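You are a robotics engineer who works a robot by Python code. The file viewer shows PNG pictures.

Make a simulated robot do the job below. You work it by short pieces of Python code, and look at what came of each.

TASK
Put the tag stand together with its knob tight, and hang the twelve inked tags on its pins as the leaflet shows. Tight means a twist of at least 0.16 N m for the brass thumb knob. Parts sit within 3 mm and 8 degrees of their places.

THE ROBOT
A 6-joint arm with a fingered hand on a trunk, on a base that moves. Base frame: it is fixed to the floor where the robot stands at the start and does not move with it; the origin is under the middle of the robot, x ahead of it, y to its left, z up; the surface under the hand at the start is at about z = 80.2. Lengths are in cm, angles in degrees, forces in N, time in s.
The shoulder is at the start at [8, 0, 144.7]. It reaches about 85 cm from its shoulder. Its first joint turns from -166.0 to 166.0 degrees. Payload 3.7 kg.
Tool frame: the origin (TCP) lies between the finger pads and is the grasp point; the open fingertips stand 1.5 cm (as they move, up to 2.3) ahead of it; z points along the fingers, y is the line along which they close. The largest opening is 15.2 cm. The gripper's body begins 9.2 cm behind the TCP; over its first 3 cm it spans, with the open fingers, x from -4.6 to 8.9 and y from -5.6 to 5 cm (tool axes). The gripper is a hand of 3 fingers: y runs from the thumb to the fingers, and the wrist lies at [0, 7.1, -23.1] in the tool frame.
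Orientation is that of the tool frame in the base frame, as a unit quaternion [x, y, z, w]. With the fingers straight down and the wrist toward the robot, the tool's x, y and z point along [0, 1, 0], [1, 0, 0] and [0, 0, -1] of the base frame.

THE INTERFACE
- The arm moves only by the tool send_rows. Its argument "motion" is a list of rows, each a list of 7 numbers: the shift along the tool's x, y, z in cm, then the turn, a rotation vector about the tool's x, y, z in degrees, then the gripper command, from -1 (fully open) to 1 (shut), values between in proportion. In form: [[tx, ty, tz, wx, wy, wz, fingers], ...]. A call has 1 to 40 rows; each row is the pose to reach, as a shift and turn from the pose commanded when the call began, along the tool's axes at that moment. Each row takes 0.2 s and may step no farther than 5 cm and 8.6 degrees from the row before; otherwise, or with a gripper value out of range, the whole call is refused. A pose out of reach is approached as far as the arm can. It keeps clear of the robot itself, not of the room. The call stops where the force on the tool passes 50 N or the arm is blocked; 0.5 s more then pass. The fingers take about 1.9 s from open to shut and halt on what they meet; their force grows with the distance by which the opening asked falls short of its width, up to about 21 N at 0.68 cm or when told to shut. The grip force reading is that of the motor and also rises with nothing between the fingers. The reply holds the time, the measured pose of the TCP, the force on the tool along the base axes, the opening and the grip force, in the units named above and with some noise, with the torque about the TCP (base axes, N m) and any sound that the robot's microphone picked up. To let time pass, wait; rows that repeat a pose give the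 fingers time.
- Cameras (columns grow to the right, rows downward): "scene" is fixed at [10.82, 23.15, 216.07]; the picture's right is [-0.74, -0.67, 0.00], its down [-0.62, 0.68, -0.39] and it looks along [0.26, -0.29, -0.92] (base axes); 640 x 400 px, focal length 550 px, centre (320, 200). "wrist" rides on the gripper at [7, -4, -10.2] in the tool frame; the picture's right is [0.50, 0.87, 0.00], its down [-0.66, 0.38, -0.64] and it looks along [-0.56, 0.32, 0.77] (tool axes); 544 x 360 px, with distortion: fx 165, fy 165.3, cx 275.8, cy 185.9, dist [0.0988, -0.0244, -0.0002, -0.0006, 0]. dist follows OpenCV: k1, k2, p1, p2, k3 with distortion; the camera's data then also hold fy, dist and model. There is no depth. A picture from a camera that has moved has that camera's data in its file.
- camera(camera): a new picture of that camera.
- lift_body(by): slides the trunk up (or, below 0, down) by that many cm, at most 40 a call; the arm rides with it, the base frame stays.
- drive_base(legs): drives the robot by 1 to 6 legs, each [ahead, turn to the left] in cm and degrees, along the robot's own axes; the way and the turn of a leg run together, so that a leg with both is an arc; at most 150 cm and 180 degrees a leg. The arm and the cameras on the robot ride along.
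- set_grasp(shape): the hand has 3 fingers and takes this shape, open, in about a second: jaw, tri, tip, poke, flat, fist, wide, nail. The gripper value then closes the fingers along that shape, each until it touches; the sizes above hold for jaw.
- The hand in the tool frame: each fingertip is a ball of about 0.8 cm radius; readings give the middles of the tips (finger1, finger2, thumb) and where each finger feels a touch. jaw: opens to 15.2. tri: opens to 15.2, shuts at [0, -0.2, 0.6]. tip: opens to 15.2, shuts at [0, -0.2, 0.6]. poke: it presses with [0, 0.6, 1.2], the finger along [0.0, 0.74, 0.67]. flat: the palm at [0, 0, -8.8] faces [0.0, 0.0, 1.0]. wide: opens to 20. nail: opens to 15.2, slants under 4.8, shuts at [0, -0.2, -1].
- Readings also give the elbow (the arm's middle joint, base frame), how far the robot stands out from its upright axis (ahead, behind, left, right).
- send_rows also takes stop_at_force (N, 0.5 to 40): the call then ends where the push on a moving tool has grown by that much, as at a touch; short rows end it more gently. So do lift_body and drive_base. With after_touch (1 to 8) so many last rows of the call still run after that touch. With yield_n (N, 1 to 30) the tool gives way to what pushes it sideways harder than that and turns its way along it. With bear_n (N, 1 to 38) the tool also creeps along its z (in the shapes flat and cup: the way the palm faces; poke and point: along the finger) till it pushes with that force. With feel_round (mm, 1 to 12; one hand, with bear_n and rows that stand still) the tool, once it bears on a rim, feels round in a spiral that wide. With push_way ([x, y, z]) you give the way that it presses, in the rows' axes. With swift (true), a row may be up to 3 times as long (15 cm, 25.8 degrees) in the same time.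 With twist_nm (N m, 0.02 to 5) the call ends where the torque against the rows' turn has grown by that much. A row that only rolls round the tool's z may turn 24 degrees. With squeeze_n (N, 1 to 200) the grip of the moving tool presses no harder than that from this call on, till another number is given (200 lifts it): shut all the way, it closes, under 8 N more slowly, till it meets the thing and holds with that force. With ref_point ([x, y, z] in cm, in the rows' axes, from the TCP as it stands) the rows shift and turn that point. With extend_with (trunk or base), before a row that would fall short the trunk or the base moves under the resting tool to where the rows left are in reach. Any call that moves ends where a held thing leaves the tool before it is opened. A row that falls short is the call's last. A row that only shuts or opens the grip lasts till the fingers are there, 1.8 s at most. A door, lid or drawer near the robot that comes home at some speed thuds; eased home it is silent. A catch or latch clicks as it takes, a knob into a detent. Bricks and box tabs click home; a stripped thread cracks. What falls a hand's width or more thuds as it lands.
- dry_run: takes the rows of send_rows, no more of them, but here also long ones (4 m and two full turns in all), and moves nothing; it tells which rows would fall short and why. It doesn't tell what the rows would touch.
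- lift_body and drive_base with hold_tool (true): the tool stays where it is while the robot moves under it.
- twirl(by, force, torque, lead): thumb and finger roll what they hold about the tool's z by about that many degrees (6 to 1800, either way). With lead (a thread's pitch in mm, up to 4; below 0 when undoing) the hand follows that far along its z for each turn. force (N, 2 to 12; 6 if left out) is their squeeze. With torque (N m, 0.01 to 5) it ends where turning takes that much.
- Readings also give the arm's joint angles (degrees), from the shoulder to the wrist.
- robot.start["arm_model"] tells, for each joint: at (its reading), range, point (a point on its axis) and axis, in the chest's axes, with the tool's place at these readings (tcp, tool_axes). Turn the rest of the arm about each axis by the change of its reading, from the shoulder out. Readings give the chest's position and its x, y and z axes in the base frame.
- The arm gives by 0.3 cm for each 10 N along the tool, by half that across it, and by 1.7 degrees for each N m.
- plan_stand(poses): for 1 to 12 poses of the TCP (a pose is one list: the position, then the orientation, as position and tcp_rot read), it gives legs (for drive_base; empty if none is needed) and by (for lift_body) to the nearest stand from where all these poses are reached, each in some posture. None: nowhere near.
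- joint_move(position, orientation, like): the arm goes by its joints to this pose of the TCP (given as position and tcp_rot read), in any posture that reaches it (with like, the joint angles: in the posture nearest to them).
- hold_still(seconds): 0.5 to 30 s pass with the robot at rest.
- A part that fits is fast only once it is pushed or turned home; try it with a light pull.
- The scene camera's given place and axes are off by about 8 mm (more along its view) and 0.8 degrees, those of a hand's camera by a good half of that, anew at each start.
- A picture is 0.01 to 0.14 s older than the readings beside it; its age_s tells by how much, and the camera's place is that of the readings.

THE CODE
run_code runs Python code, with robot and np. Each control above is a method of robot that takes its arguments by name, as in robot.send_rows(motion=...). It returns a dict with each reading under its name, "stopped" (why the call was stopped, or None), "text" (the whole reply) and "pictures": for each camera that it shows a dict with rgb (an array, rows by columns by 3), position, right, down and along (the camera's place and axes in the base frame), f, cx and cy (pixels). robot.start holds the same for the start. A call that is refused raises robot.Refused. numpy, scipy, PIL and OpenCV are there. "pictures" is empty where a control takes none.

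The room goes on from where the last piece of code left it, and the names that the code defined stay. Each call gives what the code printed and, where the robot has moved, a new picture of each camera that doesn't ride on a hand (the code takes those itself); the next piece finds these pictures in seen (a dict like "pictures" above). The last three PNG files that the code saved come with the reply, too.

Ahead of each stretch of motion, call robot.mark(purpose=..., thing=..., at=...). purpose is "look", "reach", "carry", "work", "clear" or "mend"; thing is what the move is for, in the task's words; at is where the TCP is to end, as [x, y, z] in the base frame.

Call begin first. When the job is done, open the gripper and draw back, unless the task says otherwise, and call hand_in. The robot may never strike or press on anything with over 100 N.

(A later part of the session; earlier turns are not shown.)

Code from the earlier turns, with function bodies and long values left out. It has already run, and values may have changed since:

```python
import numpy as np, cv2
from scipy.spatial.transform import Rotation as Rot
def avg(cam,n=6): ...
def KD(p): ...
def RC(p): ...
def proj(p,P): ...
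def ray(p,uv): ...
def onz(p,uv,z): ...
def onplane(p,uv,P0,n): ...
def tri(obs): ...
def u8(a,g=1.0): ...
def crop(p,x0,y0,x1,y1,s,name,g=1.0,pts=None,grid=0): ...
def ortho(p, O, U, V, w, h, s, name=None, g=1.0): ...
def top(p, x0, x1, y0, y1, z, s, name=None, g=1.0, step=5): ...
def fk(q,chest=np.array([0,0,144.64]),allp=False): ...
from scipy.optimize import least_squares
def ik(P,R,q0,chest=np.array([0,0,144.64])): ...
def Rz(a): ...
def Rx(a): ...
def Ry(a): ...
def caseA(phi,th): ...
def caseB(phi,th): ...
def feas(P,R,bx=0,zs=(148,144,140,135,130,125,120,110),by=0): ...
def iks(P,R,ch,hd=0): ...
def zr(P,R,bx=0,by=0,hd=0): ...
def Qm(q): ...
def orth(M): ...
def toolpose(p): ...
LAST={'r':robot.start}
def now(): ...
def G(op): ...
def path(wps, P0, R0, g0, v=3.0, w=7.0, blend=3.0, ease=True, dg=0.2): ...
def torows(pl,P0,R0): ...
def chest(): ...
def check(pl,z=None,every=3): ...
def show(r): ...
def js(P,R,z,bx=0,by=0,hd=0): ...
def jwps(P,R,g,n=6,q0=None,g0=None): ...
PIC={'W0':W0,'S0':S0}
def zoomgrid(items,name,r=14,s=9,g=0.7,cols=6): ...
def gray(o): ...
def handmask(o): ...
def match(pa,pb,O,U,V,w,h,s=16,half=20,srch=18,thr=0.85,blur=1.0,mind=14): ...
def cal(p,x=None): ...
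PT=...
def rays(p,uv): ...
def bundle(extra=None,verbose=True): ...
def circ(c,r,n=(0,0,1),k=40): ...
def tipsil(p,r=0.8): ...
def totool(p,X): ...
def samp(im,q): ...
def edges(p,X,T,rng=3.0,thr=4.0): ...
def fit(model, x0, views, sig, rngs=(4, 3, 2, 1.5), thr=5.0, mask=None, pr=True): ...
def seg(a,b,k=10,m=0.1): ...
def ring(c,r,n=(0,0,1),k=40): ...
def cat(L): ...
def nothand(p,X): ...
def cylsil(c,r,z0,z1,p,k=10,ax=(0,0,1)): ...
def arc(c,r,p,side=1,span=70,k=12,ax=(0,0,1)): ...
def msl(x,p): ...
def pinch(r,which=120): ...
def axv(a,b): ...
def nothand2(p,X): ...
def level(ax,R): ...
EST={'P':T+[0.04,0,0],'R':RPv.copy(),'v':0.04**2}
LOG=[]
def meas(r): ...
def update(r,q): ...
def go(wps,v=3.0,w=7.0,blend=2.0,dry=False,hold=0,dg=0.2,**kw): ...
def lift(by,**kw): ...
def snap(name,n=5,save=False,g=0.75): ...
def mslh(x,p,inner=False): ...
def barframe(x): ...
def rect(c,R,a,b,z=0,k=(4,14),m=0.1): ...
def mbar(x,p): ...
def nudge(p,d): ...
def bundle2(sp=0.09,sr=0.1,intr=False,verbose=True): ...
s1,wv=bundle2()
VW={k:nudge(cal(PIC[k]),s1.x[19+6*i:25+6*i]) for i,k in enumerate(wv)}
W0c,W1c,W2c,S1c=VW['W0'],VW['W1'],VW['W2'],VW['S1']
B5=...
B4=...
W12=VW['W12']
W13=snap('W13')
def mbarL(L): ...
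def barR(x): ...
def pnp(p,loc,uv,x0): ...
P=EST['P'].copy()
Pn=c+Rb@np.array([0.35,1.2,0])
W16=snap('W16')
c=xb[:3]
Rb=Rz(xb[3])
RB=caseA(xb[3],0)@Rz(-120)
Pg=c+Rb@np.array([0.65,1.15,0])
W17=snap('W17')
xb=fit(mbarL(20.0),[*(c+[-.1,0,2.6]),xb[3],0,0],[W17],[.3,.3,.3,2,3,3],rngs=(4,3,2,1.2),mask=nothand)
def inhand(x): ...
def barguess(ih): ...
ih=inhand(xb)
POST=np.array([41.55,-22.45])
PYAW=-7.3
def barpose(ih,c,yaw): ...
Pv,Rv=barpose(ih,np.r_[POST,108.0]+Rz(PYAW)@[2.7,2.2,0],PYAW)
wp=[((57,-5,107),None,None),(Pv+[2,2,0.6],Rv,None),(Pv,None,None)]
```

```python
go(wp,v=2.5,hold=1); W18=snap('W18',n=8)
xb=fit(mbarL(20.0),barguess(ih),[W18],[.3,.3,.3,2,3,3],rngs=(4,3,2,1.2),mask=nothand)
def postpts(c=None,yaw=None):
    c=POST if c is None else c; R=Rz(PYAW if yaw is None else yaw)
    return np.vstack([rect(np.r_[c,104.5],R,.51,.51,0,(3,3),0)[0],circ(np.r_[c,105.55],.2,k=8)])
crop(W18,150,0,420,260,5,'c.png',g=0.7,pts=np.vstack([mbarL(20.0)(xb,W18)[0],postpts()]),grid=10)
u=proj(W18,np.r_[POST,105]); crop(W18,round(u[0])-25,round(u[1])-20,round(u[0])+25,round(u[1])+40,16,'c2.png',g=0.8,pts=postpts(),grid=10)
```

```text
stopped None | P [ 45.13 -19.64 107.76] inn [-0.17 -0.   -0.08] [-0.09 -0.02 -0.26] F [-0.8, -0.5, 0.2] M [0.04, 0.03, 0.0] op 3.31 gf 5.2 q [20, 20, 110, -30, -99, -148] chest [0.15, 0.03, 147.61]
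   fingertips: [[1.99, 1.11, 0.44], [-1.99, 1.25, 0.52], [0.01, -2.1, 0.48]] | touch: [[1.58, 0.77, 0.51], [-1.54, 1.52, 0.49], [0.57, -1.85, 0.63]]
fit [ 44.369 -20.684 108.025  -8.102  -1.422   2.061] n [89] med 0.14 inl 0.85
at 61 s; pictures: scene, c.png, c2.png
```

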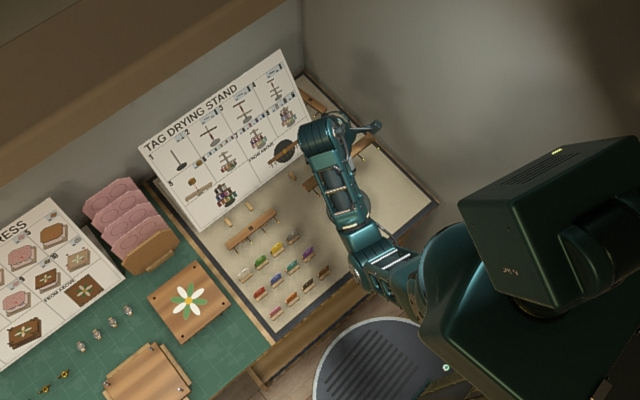

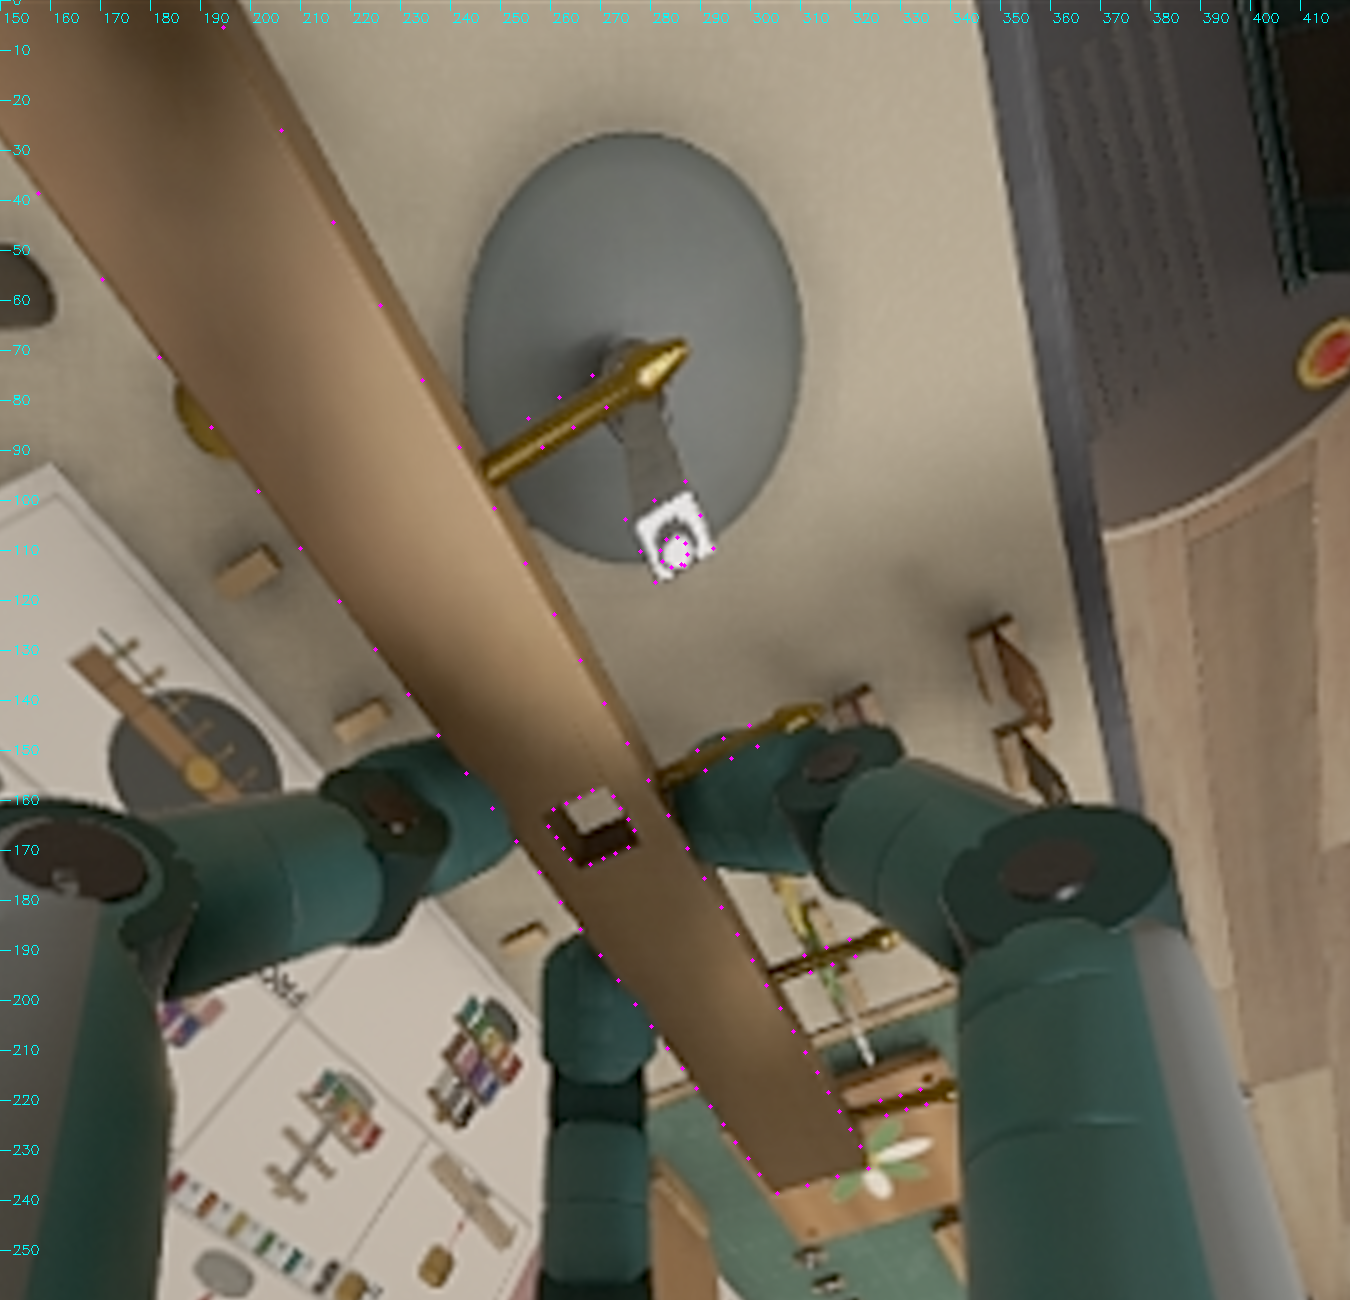

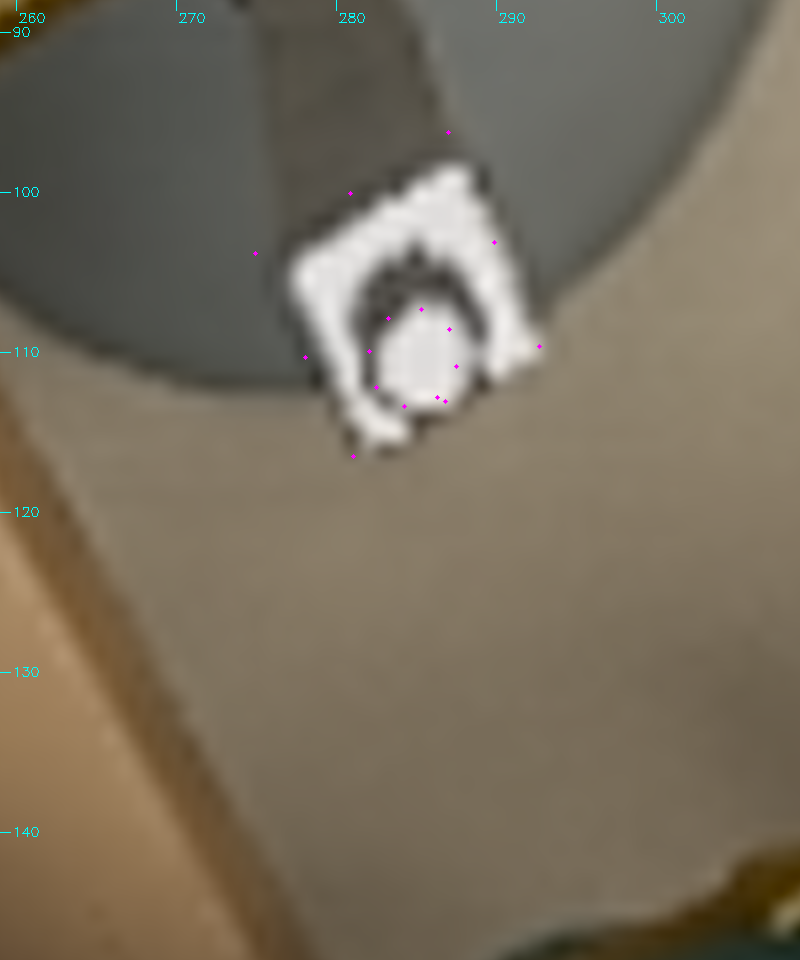

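```python
def conesil(a,ax,prof,p,k=3):
    # prof: list of (s,r) ; silhouettes of the segments
    v=p['position']-a; v=v-ax*(v@ax); v/=np.linalg.norm(v); w=np.cross(ax,v); o=[]
    for (s0,r0),(s1,r1) in prof:
        for s in(1,-1): o.append(seg(a+ax*s0+s*w*r0,a+ax*s1+s*w*r1,k,0.15))
    return cat(o),w
BP=dict(w=2.18,t=1.0,h=1.08,pitch=4.45,pz=-.5,rs=.14,sh=1.95,rh=.25,st=2.5,rt=.09,end=1.1)
def barmodel(c,R,n,p,B):
    L=(n-1)*B['pitch']+2*B['end']
    out=[rect(c,R,B['w']/2,L/2,0,(4,30),0.04),rect(c,R,B['h']/2,B['h']/2,0,(5,5),.2)]
    for y in (np.arange(n)-(n-1)/2)*B['pitch']:
        a=c+R@[-B['w']/2,y,B['pz']]; ax=-R[:,0]
        m,w=conesil(a,ax,[((.4,B['rs']),(1.6,B['rs'])),((B['sh'],B['rh']),(B['st'],B['rt']))],p,4); out.append(m)
        out.append(seg(a+ax*B['st']-w*.04,a+ax*B['st']+w*.04,2))
    return cat(out)
keys=['w','h','pitch','pz','rs','rh','st','rt','end']
def mjoint(x,p):
    B=dict(BP); B.update(zip(keys,x[:9])); i=p['idx']; y=x[9+4*i:13+4*i]
    return barmodel(np.array(y[:3]),Rz(y[3]),p['n'],p,B)
vs=[]; x0=[BP[k] for k in keys]; sg=[.05,.05,.1,.1,.05,.05,.1,.05,.1]
for i,(p,B,n) in enumerate([(W0c,B5,5),(W12,B5,5),(W13,B5,5),(W0c,B4,4),(W12,B4,4),(W13,B4,4),(W16,B4,4),(W17,B4,4)]):
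    q=dict(p);q['idx']=i;q['n']=n;vs.append(q); x0+=list(B[:4]); sg+=[.1,.1,.04,.5]
xx=fit(mjoint,x0,vs,sg,rngs=(2.5,1.5,1.2),mask=nothand)
BP.update(zip(keys,xx[:9])); print(BP)
crop(W13,180,0,420,150,6,'c.png',g=0.7,pts=np.vstack([mjoint(xx,vs[2])[0],mjoint(xx,vs[5])[0]]),grid=10)
def mbarN(n): return lambda x,p: barmodel(np.array(x[:3]),barR(x),n,p,BP)
xb=fit(mbarN(5),xb,[W18],[.3,.3,.3,2,3,3],rngs=(2,1.5,1.2),mask=nothand)
crop(W18,150,0,420,260,5,'c2.png',g=0.7,pts=mbarN(5)(xb,W18)[0],grid=10)
print('stud',onz(W18,(285.5,110.3),105.55),[np.round(onz(W18,uv,104.55)[:2],2) for uv in[(277,105),(288,97.8),(293,110),(282,116.5)]])
xq=fit(lambda x,p:rect(np.r_[x[:2],104.55],Rz(x[2]),x[3],x[3],0,(8,8),.15),[41.5,-22.45,-7.3,.46],[W18],[.2,.2,4,.05],rngs=(1.5,1,1))
print(tri([(W18,(285.5,110.3)),(VW['W2'],(488,156.3)),(VW['W7'],(291.9,178.4))]))
```

```text
fit [ 2.183  1.095  4.386 -0.471  0.161  0.257  2.503  0.07   1.219 62.021 -1.592 83.063 -7.692 62.02  -1.574 83.068 -7.668 62.029 -1.544 83.084 -7.26  56.403 -0.638 83.042
 -7.623 56.399 -0.606 83.096 -7.559 56.402 -0.594 83.061 -7.723 56.388 -0.575 83.066 -7.547 56.477 -0.624 83.129 -7.868] n [136, 102, 107, 104, 92, 77, 110, 109] med 0.14 inl 0.83
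{'w': np.float64(2.183223590336805), 't': 1.0, 'h': np.float64(1.095225966022472), 'pitch': np.float64(4.38605127466126), 'pz': np.float64(-0.4714015849855373), 'rs': np.float64(0.1605112456110042), 'sh': 1.95, 'rh': np.float64(0.25659072093401375), 'st': np.float64(2.503097584400514), 'rt': np.float64(0.06973300539898689), 'end': np.float64(1.2188993043000156)}
fit [ 44.376 -20.669 108.021  -8.102  -1.356   2.987] n [126] med 0.15 inl 0.83
stud [ 41.50459323 -22.42341742 105.55      ] [array([ 41.9 , -22.87]), array([ 40.97, -22.77]), array([ 41.1 , -21.85]), array([ 42.06, -21.98])]
fit [ 41.508 -22.392  -8.416   0.457] n [32] med 0.09 inl 0.97
(array([ 41.52294478, -22.39730066, 105.51320127]), [array([-0. ,  0.4]), array([-0.4, -0.1]), array([ 0.2, -0.1])])
at 61 s; pictures: c.png, c2.png
```

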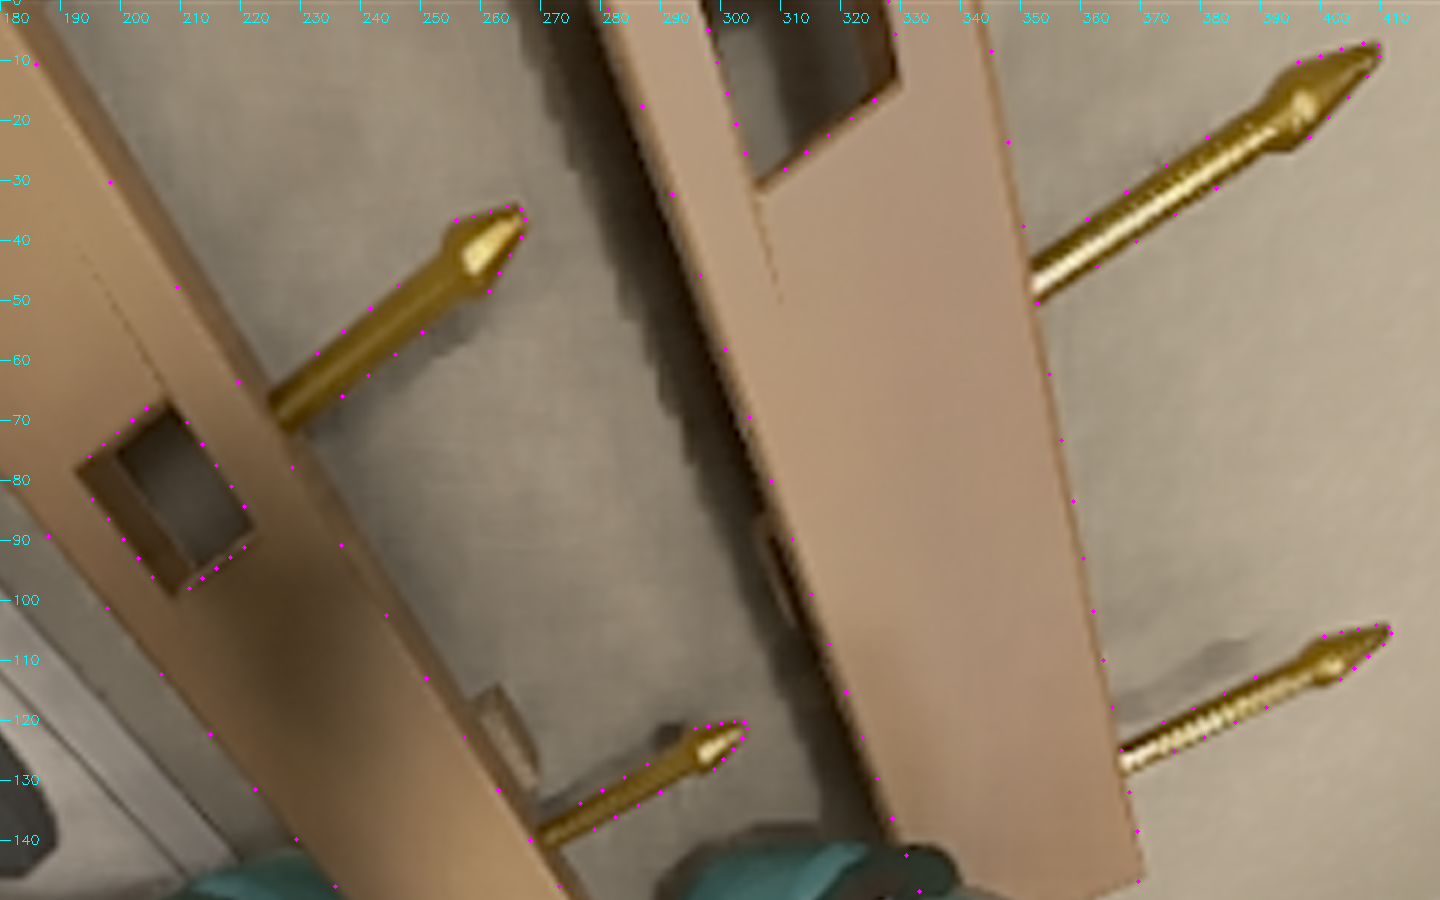

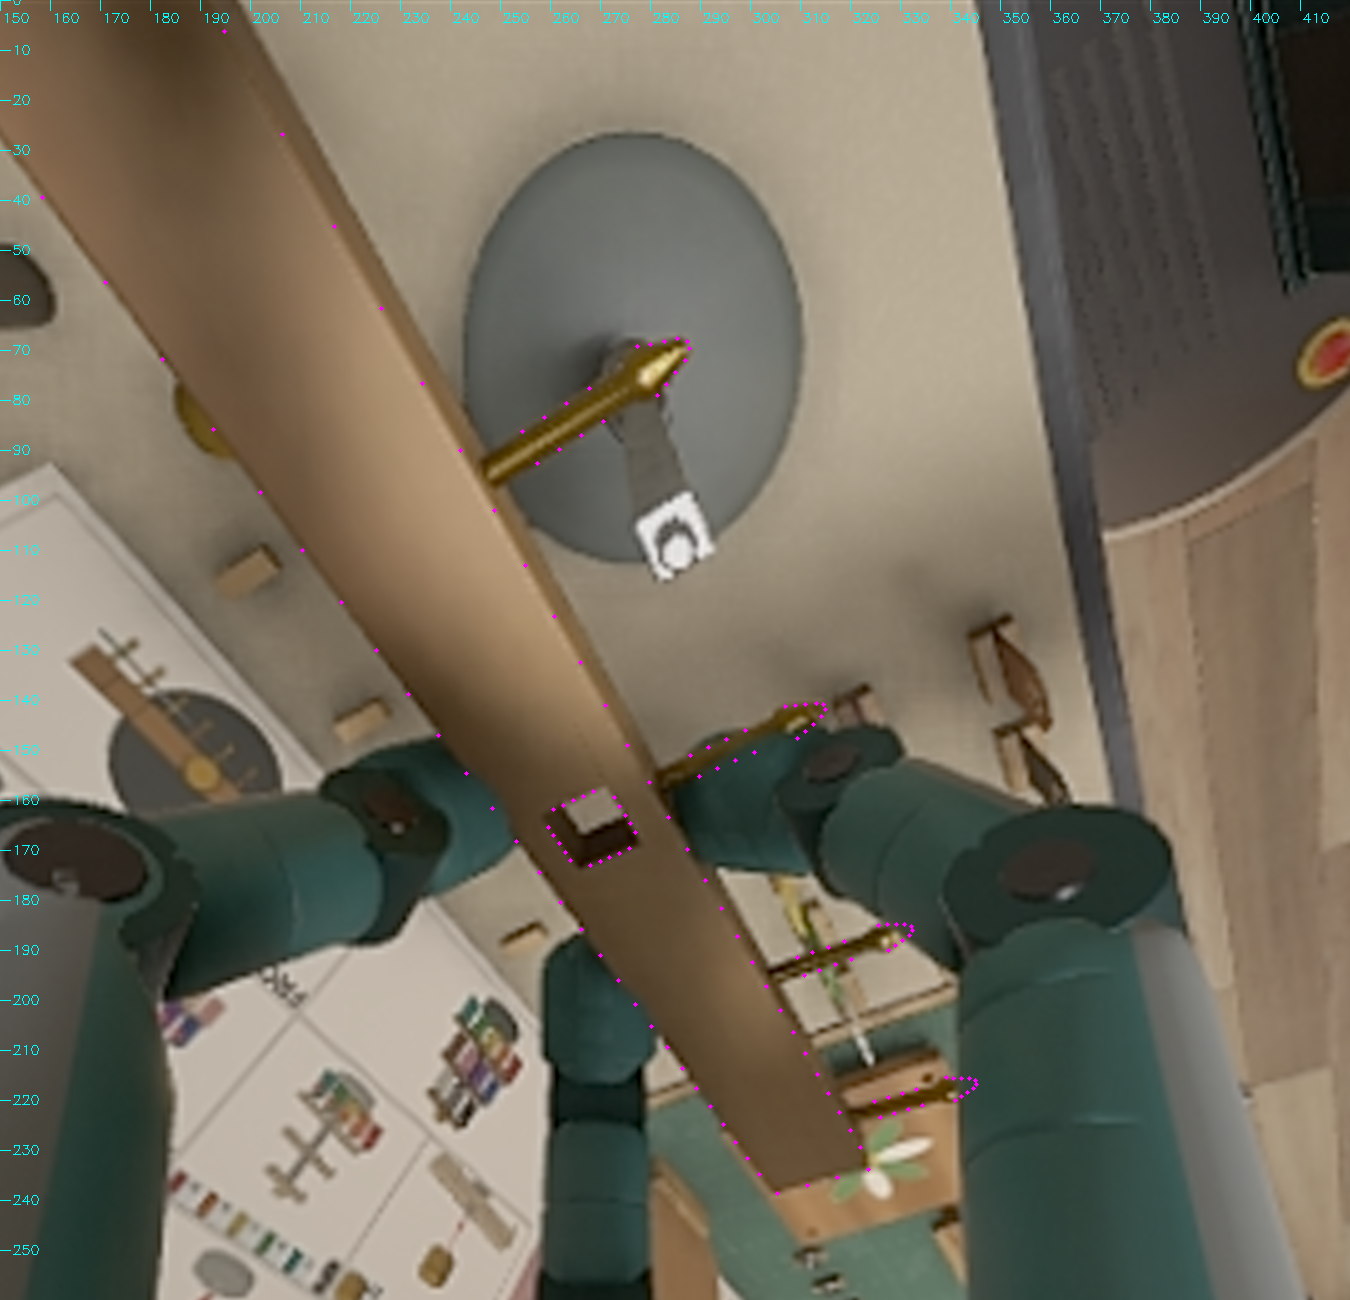

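```python
POST=np.array([41.51,-22.41]); PYAW=-7.9
ih=inhand(xb)
Pa,Ra=barpose(ih,np.r_[POST,107.2],PYAW); Pb,_=barpose(ih,np.r_[POST,105.85],PYAW)
go([(Pa,Ra,None),(Pb,None,None)],v=[1.2,0.5],blend=1.0,hold=1); W19=snap('W19',n=8)
xb=fit(mbarN(5),barguess(ih),[W19],[.3,.3,.3,2,3,3],rngs=(2,1.5,1.2),mask=nothand)
crop(W19,240,140,300,190,20,'c2.png',g=0.8,pts=np.vstack([mbarN(5)(xb,W19)[0],circ(np.r_[POST,105.52],.2,k=12)]),grid=10)
```

```text
stopped None | P [ 42.29 -21.36 105.57] inn [ 0.02  0.01 -0.13] [0.45 0.04 0.16] F [-0.5, 0.1, 0.0] M [0.04, -0.02, -0.02] op 3.4 gf 5.8 q [25, 14, 114, -25, -94, -148] chest [0.15, 0.03, 147.61]
   fingertips: [[1.99, 1.11, 0.44], [-1.99, 1.25, 0.52], [0.0, -2.13, 0.51]] | touch: [[1.44, 0.8, 0.49], [-1.45, 1.53, 0.49], [0.5, -1.85, 0.48]]
fit [ 41.523 -22.394 105.757  -7.714   0.71   -0.776] n [123] med 0.16 inl 0.74
at 63 s; pictures: scene, c2.png
```

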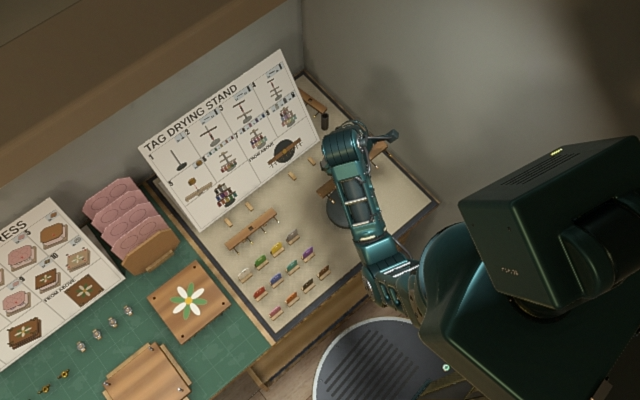

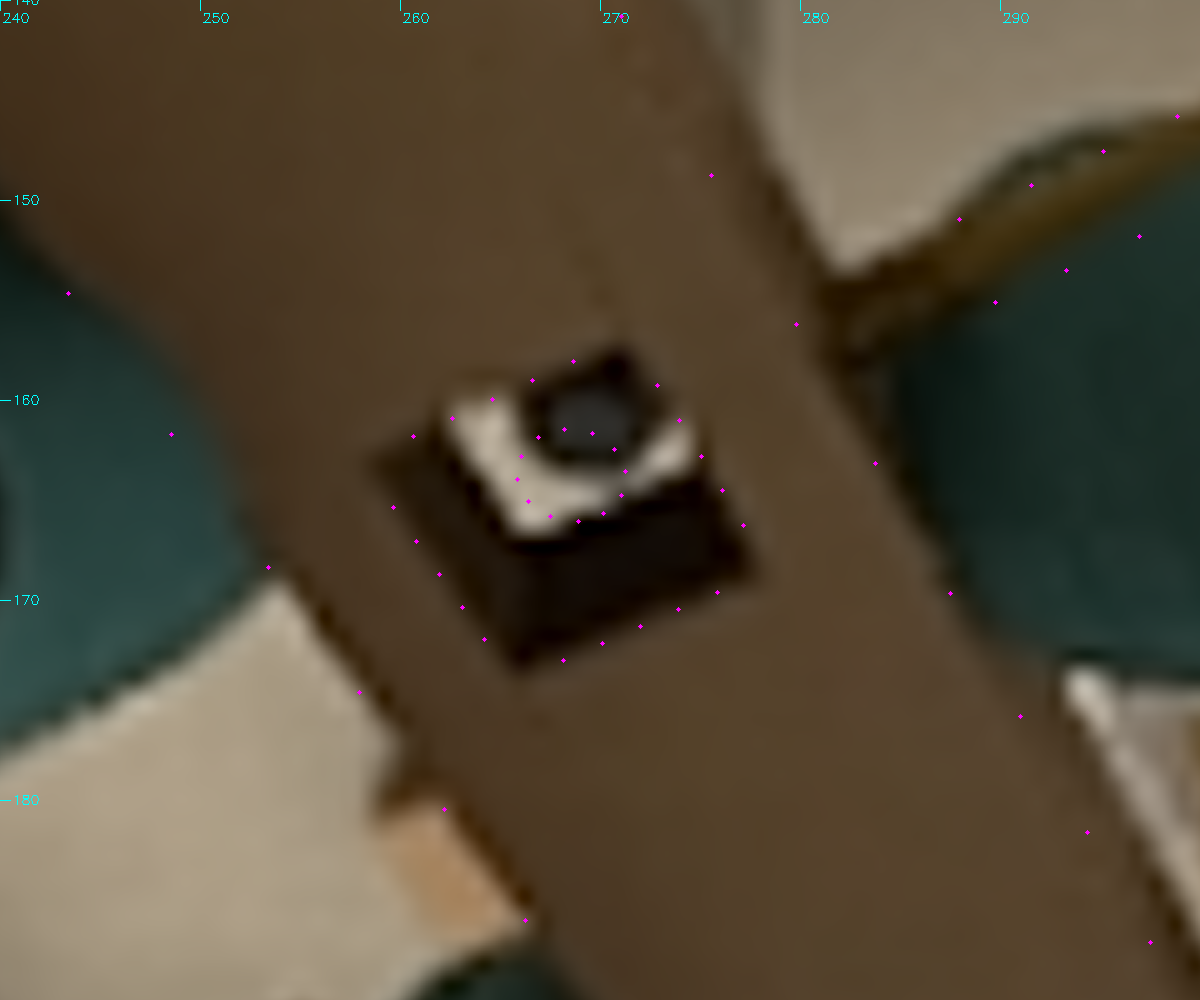

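```python
crop(W19,0,0,544,360,3,'W19.png',g=0.7,grid=20,pts=[[59.0,-19.3,82.09],[58.04,-26.17,82.05],[54.13,-30.06,82.87],[57.12,-36.25,87.18],[62.84,-37.03,87.17],[56.38,-0.6,83.04]])
print([ (np.round(a,2),np.round(b,2),np.round(c,2)) for a,b,c in LOG[-3:]])
print(PIC['W19']['rep'][0],LAST['r']['position'],EST['P'],PIC['W18']['rep'][0])
```

```text
[(array([ 0.09, -0.02, -0.01]), array([-0.04, -0.05,  0.07]), array([ 0.23, -0.05,  0.07])), (array([-0.17, -0.  , -0.08]), array([-0.09, -0.02, -0.26]), array([ 0.09, -0.07, -0.08])), (array([ 0.02,  0.01, -0.13]), array([0.45, 0.04, 0.16]), array([ 0.01, -0.08, -0.07]))]
[ 42.30111958 -21.39553323 105.4822892 ] [42.29, -21.32, 105.55] [ 42.28572327 -21.36373177 105.57489337] [ 45.14910239 -19.67380664 107.7044848 ]
at 63 s; pictures: W19.png
```

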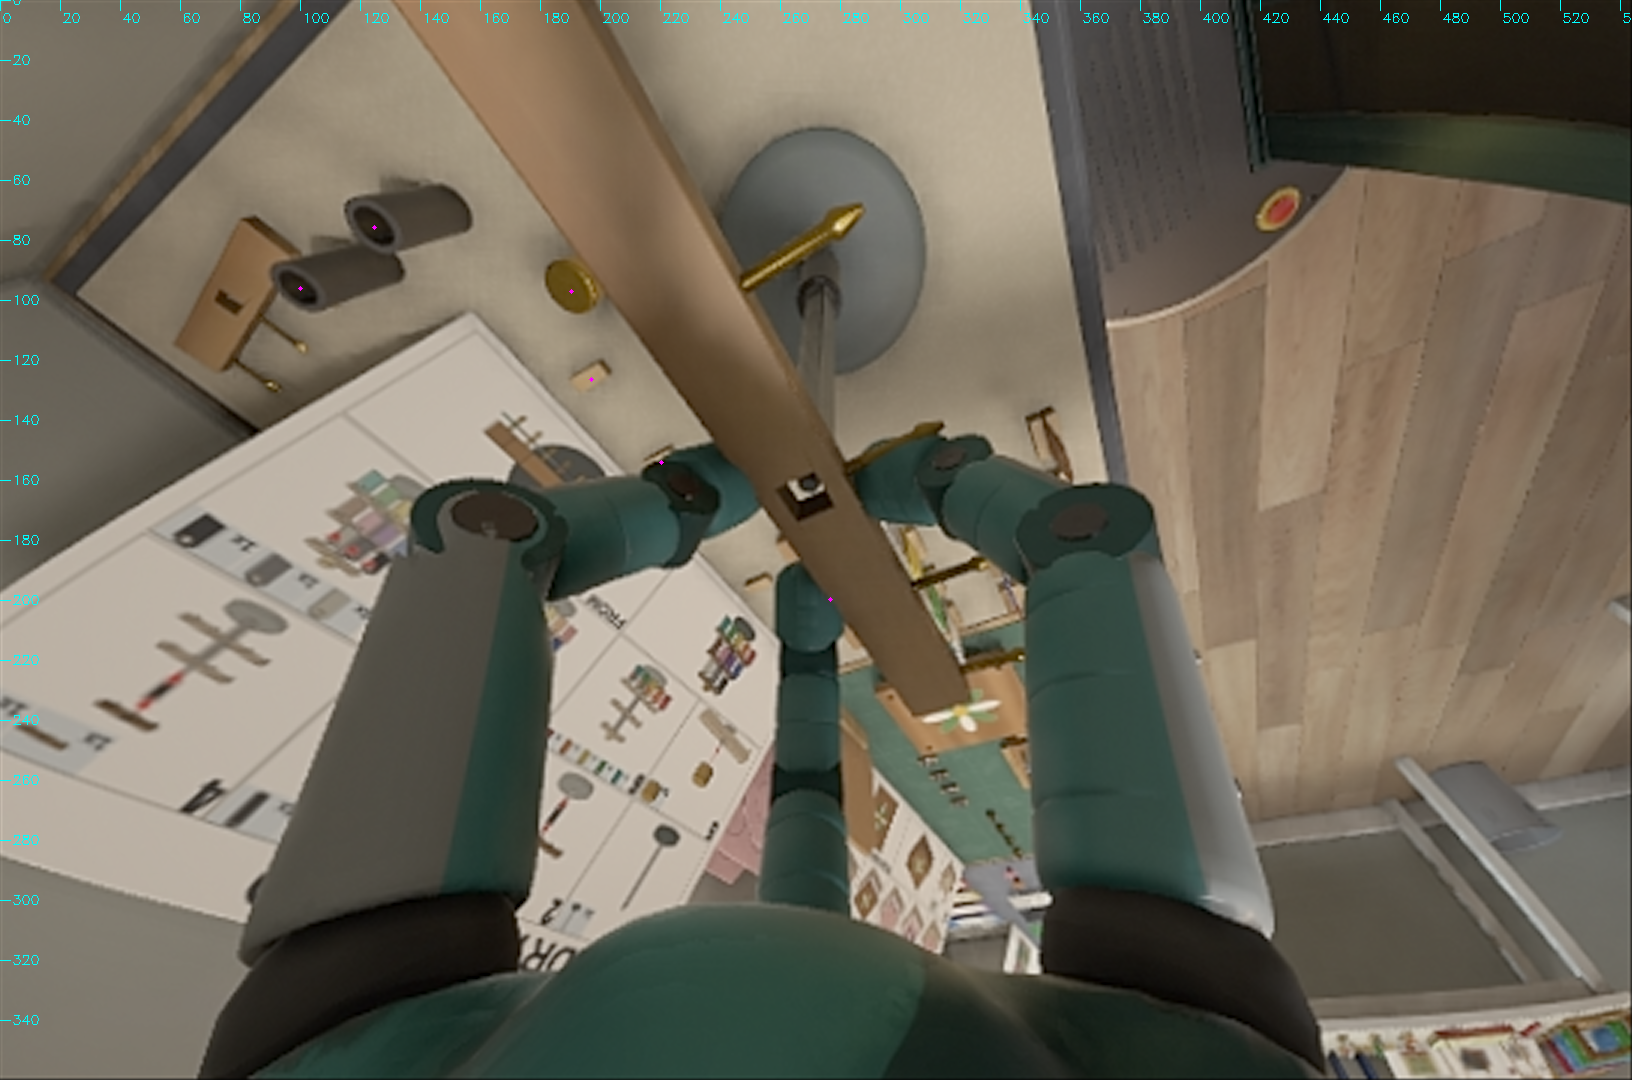

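```python
Ln=Rz(s1.x[12])@np.array([np.cos(np.radians(s1.x[13])),0,-np.sin(np.radians(s1.x[13]))]); LP=np.array([s1.x[14],-12.3,81.2])
LU=Rz(s1.x[12])@np.array([0,-1,0.]); LV=np.cross(LU,Ln); LV*=-np.sign(LV[2]); LO_=LP-LU*22-LV*29
LMK={k:(tri([(VW[v],uv) for v,uv in PT[k].items()])[0]) for k in PT}
def patchmatch(pr,pn,X,w=3.6,s=14,srch=0.8):
    O=np.array(X)+[w/2,w/2,0]; U=[0,-1,0];V=[-1,0,0]
    a=ortho(pr,O,U,V,w,w,s); b=ortho(pn,O+[srch,srch,0],U,V,w+2*srch,w+2*srch,s)
    r=cv2.matchTemplate(cv2.GaussianBlur(b.astype(np.float32),(0,0),1.2),cv2.GaussianBlur(a.astype(np.float32),(0,0),1.2),cv2.TM_CCOEFF_NORMED)
    j,i=np.unravel_index(r.argmax(),r.shape)
    if not(0<i<r.shape[1]-1 and 0<j<r.shape[0]-1): return None,0
    di=i-0.5*(r[j,i+1]-r[j,i-1])/(r[j,i-1]-2*r[j,i]+r[j,i+1]); dj=j-0.5*(r[j+1,i]-r[j-1,i])/(r[j-1,i]-2*r[j,i]+r[j+1,i])
    return proj(pn,np.array(X)+[srch-dj/s,srch-di/s,0]),r[j,i]
def reloc(p,refs=('W2','W7','W1','W0','W12','S1'),marks=('b1','b2','mat','m2'),extra=(),sp=0.1,sr=0.2):
    X=[];UV=[]
    for k in refs:
        for u,v in match(VW[k],p,LO_,LU,LV,45,30,blur=2.0 if k=='S1' else 1.4,srch=10,thr=0.88):
            X.append(onplane(VW[k],u,LP,Ln)); UV.append(v)
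    nl=len(X); w=[min(1,np.sqrt(25/max(nl,1)))]*nl
    for k in marks:
        uv,sc=patchmatch(VW['W2'],p,LMK[k])
        if sc>0.85: X.append(LMK[k]);UV.append(uv);w.append(1)
    for x,uv in extra: X.append(x);UV.append(uv);w.append(1)
    X=np.array(X);UV=np.array(UV);w=np.array(w)
    def f(d):
        e=(proj(nudge(p,d),X)-UV)/0.2; e=np.sign(e)*np.sqrt(2*np.log1p(e*e/2))
        return np.r_[(e*w[:,None]).ravel(),d/np.array([sp]*3+[sr]*3)]
    s=least_squares(f,np.zeros(6)); q=nudge(p,s.x); e=np.abs(proj(q,X)-UV)
    print('reloc',np.round(s.x,2),'n',nl,len(X)-nl,'med',np.round(np.median(e),2),np.round(e[nl:].max(1),1)); return q
A=reloc(W18);Bq=reloc(W19)
print(onz(A,(285.5,110.3),105.52),onz(Bq,(269.5,161.2),105.52),tri([(A,(285.5,110.3)),(Bq,(269.5,161.2))]))
xb=fit(mbarN(5),barguess(ih),[Bq],[.3,.3,.3,2,3,3],rngs=(2,1.5,1.2),mask=nothand)
```

```text
reloc [-0.18 -0.04 -0.02 -0.11  0.02  0.24] n 233 1 med 0.08 [0.3]
reloc [-0.08 -0.02 -0.04 -0.   -0.03  0.35] n 210 1 med 0.07 [0.2]
[ 41.30371941 -22.48896363 105.52      ] [ 41.19675528 -22.55862557 105.52      ] (array([ 41.32593884, -22.41082995, 105.20557606]), [array([0., 0.]), array([-0., -0.])])
fit [ 41.418 -22.384 105.71   -7.338   0.763  -0.872] n [123] med 0.16 inl 0.73
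at 63 s; pictures: none, as the robot has not moved
```

```python
P=EST['P'].copy()
go([(P+[-.11,-.06,-0.2],None,None),(P+[-.11,-.06,-2.2],None,None)],v=0.2,blend=0,stop_at_force=1.8); W20=snap('W20',n=8)
xb=fit(mbarN(5),barguess(ih),[W20],[.3,.3,.3,2,3,3],rngs=(2,1.5,1.2),mask=nothand)
crop(W20,240,140,300,200,16,'c2.png',g=0.8,pts=np.vstack([mbarN(5)(xb,W20)[0],circ(np.r_[POST,105.52],.2,k=12)]),grid=10)
```

```text
stopped None | P [ 42.19 -21.44 103.4 ] inn [ 0.04 -0.05  0.07] [ 0.17 -0.11  0.09] F [0.7, 0.0, 0.5] M [0.01, 0.03, 0.0] op 3.48 gf 5.5 q [26, 12, 111, -24, -90, -147] chest [0.15, 0.04, 147.61]
   fingertips: [[1.99, 1.11, 0.44], [-1.99, 1.25, 0.52], [0.0, -2.13, 0.51]] | touch: [[1.5, 0.85, 0.46], [-1.48, 1.52, 0.52], [0.54, -1.8, 0.47]]
fit [ 41.442 -22.471 103.593  -7.792   1.147  -0.856] n [117] med 0.21 inl 0.76
at 66 s; pictures: scene, c2.png
```

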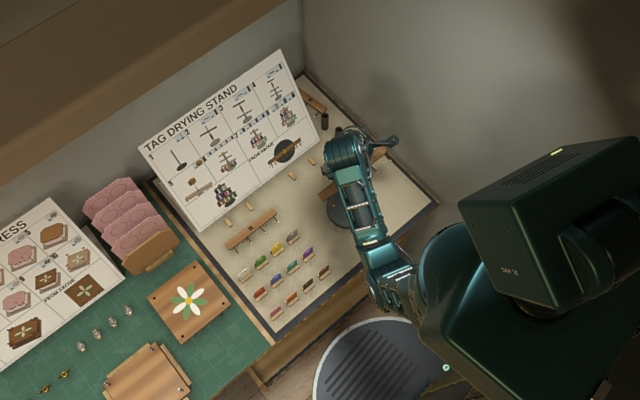

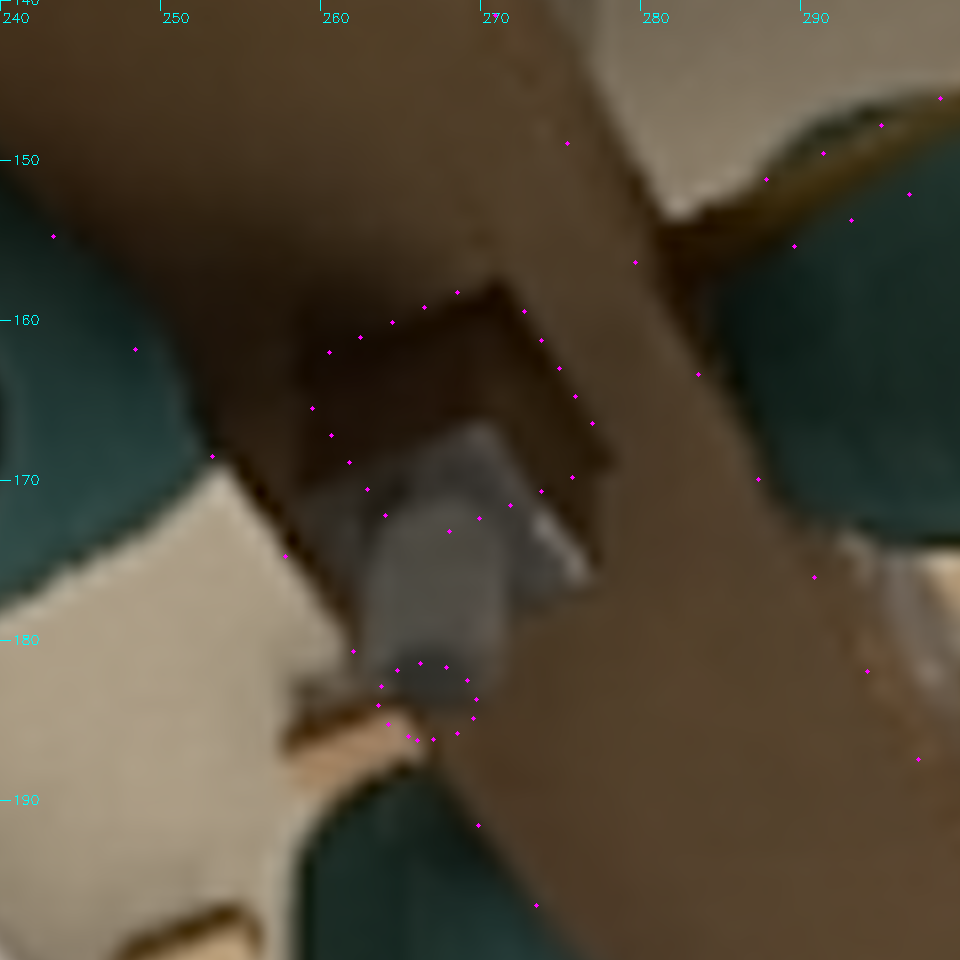

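```python
P=EST['P'].copy()
go([((P[0],P[1],97.0),None,None)],v=0.5,blend=0,stop_at_force=2.5); W21=snap('W21',save=True)
```

```text
stopped None | P [ 42.2  -21.45  97.  ] inn [ 0.03 -0.02  0.01] [0.15 0.   0.  ] F [-0.1, 0.9, -0.9] M [0.0, 0.01, -0.02] op 3.46 gf 5.3 q [26, 8, 101, -25, -78, -141] chest [0.15, 0.03, 147.61]
   fingertips: [[1.99, 1.11, 0.44], [-2.08, 1.18, 0.44], [0.0, -2.13, 0.51]] | touch: [[1.54, 0.81, 0.5], [-1.56, 1.5, 0.42], [0.48, -1.76, 0.43]]
at 69 s; pictures: scene, W21.png
```

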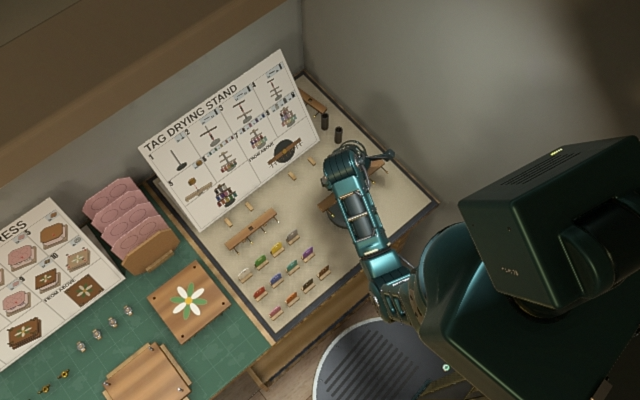

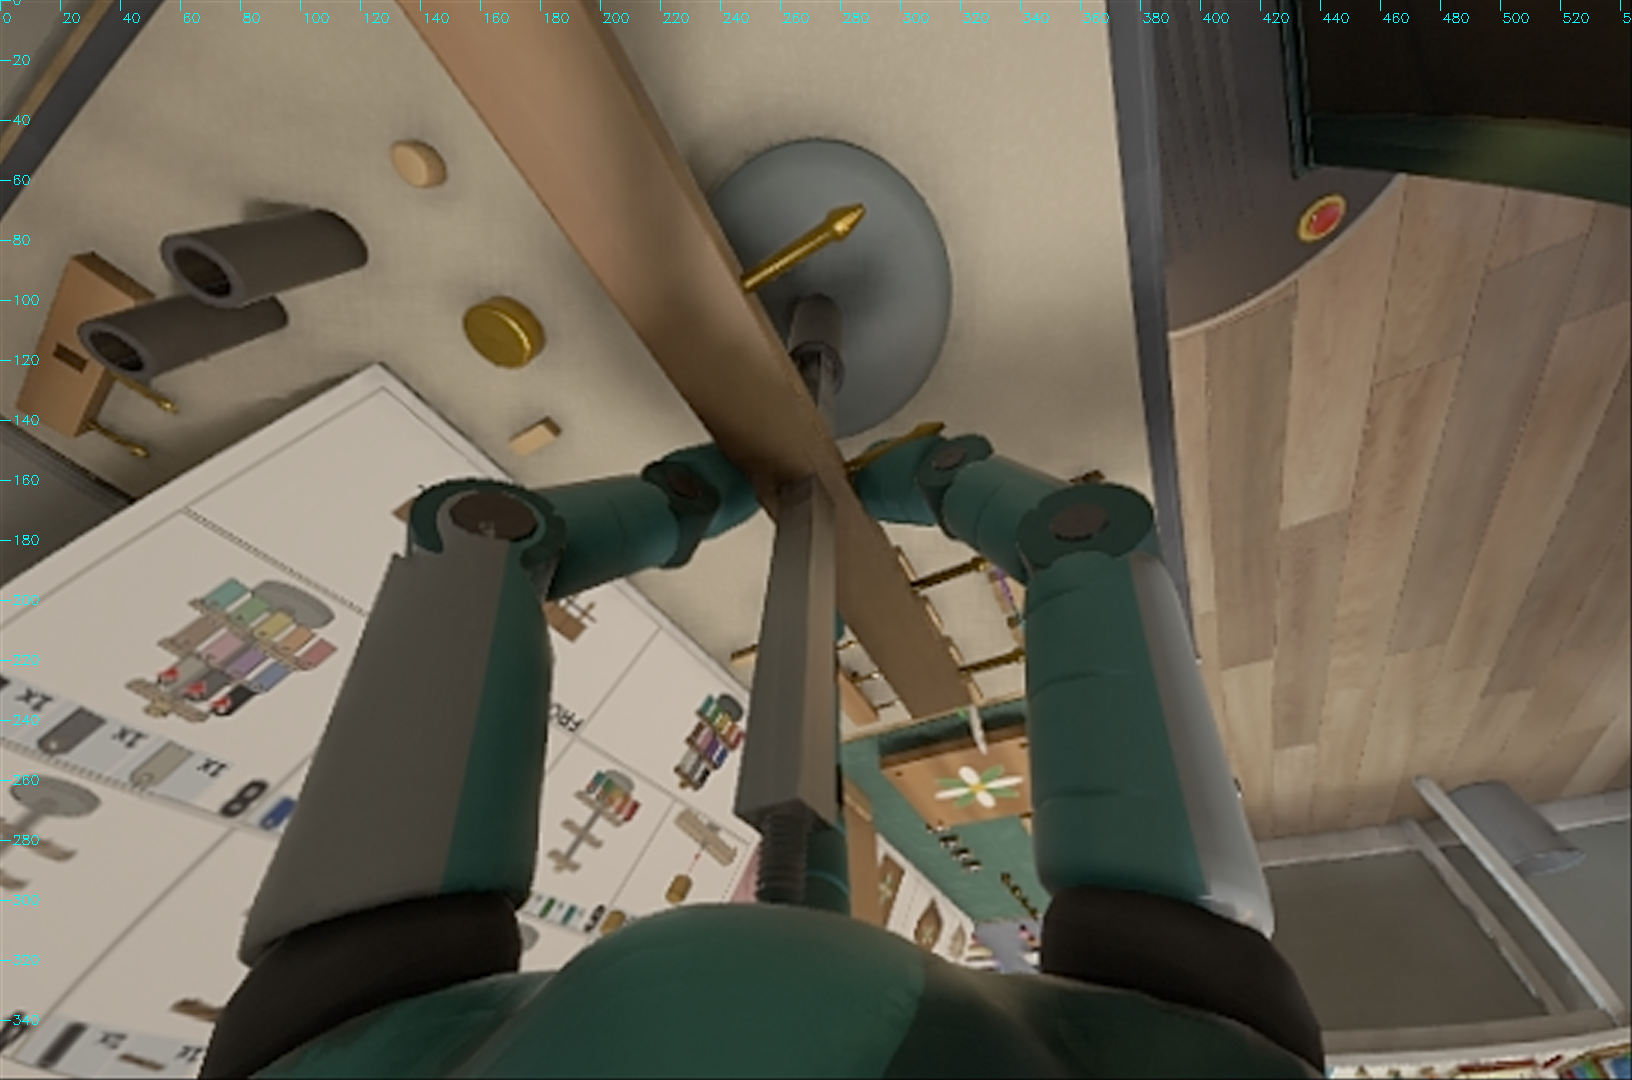

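```python
robot.mark(purpose='clear',thing='five-pin arm',at=[42.2,-21.45,108])
r=go([(None,None,G(4.6))],blend=0,dg=0.08,hold=1); print(r['text']); W22=snap('W22')
x=fit(mbarN(5),[*POST,89.85,PYAW,0,0],[W22],[.2,.2,.5,2,3,3],rngs=(4,3,2,1.2),mask=nothand)
crop(W22,140,20,400,240,6,'c.png',g=0.7,pts=mbarN(5)(x,W22)[0],grid=10)
```

```text
stopped None | P [ 42.21 -21.47  97.02] inn [ 0.03 -0.03  0.04] [ 0.07 -0.03  0.  ] F [0.0, 0.9, 0.0] M [0.0, 0.0, 0.01] op 4.51 gf 0.1 q [26, 8, 101, -25, -78, -141] chest [0.14, 0.02, 147.61]
   mean force: [0.02, 0.07, -0.18] | fingertips: [[2.62, 1.44, 0.62], [-2.57, 1.49, 0.65], [-0.06, -3.06, 0.63]]
time_s: 70.5
position: [42.21, -21.53, 97.12]
tcp_rot: [-0.209, 0.978, -0.004, 0.008]
contact_force: [0.0, 0.9, 0.0]
mean force: [0.02, 0.07, -0.18]
moment: [0.0, 0.0, 0.01]
opening: 4.51
grasp_force: 0.1
shape: jaw
fingertips: [[2.62, 1.44, 0.62], [-2.57, 1.49, 0.65], [-0.06, -3.06, 0.63]]
joint angles: [25.6, 8.5, 0.0, 101.3, -25.1, -77.5, -141.2]
elbow: [15.35, -4.07, 114.3]
joints allow a turn about the tool's z of: [70.0, -20.0]
trunk travel left (down, up): [-83.8, 0.2]
robot x, y, heading: [-0.14, 0.09, -0.2]
stands out: [47.3, 26.8, 30.4, 30.5]
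chest position: [0.14, 0.02, 147.61]
chest axes: [[1.0, 0.0, 0.0], [0.0, 1.0, 0.0001], [0.0, -0.0001, 1.0]]
fit [ 41.457 -22.42   90.272  -4.424   0.051  -0.654] n [116] med 0.18 inl 0.71
at 71 s; pictures: scene, c.png
```

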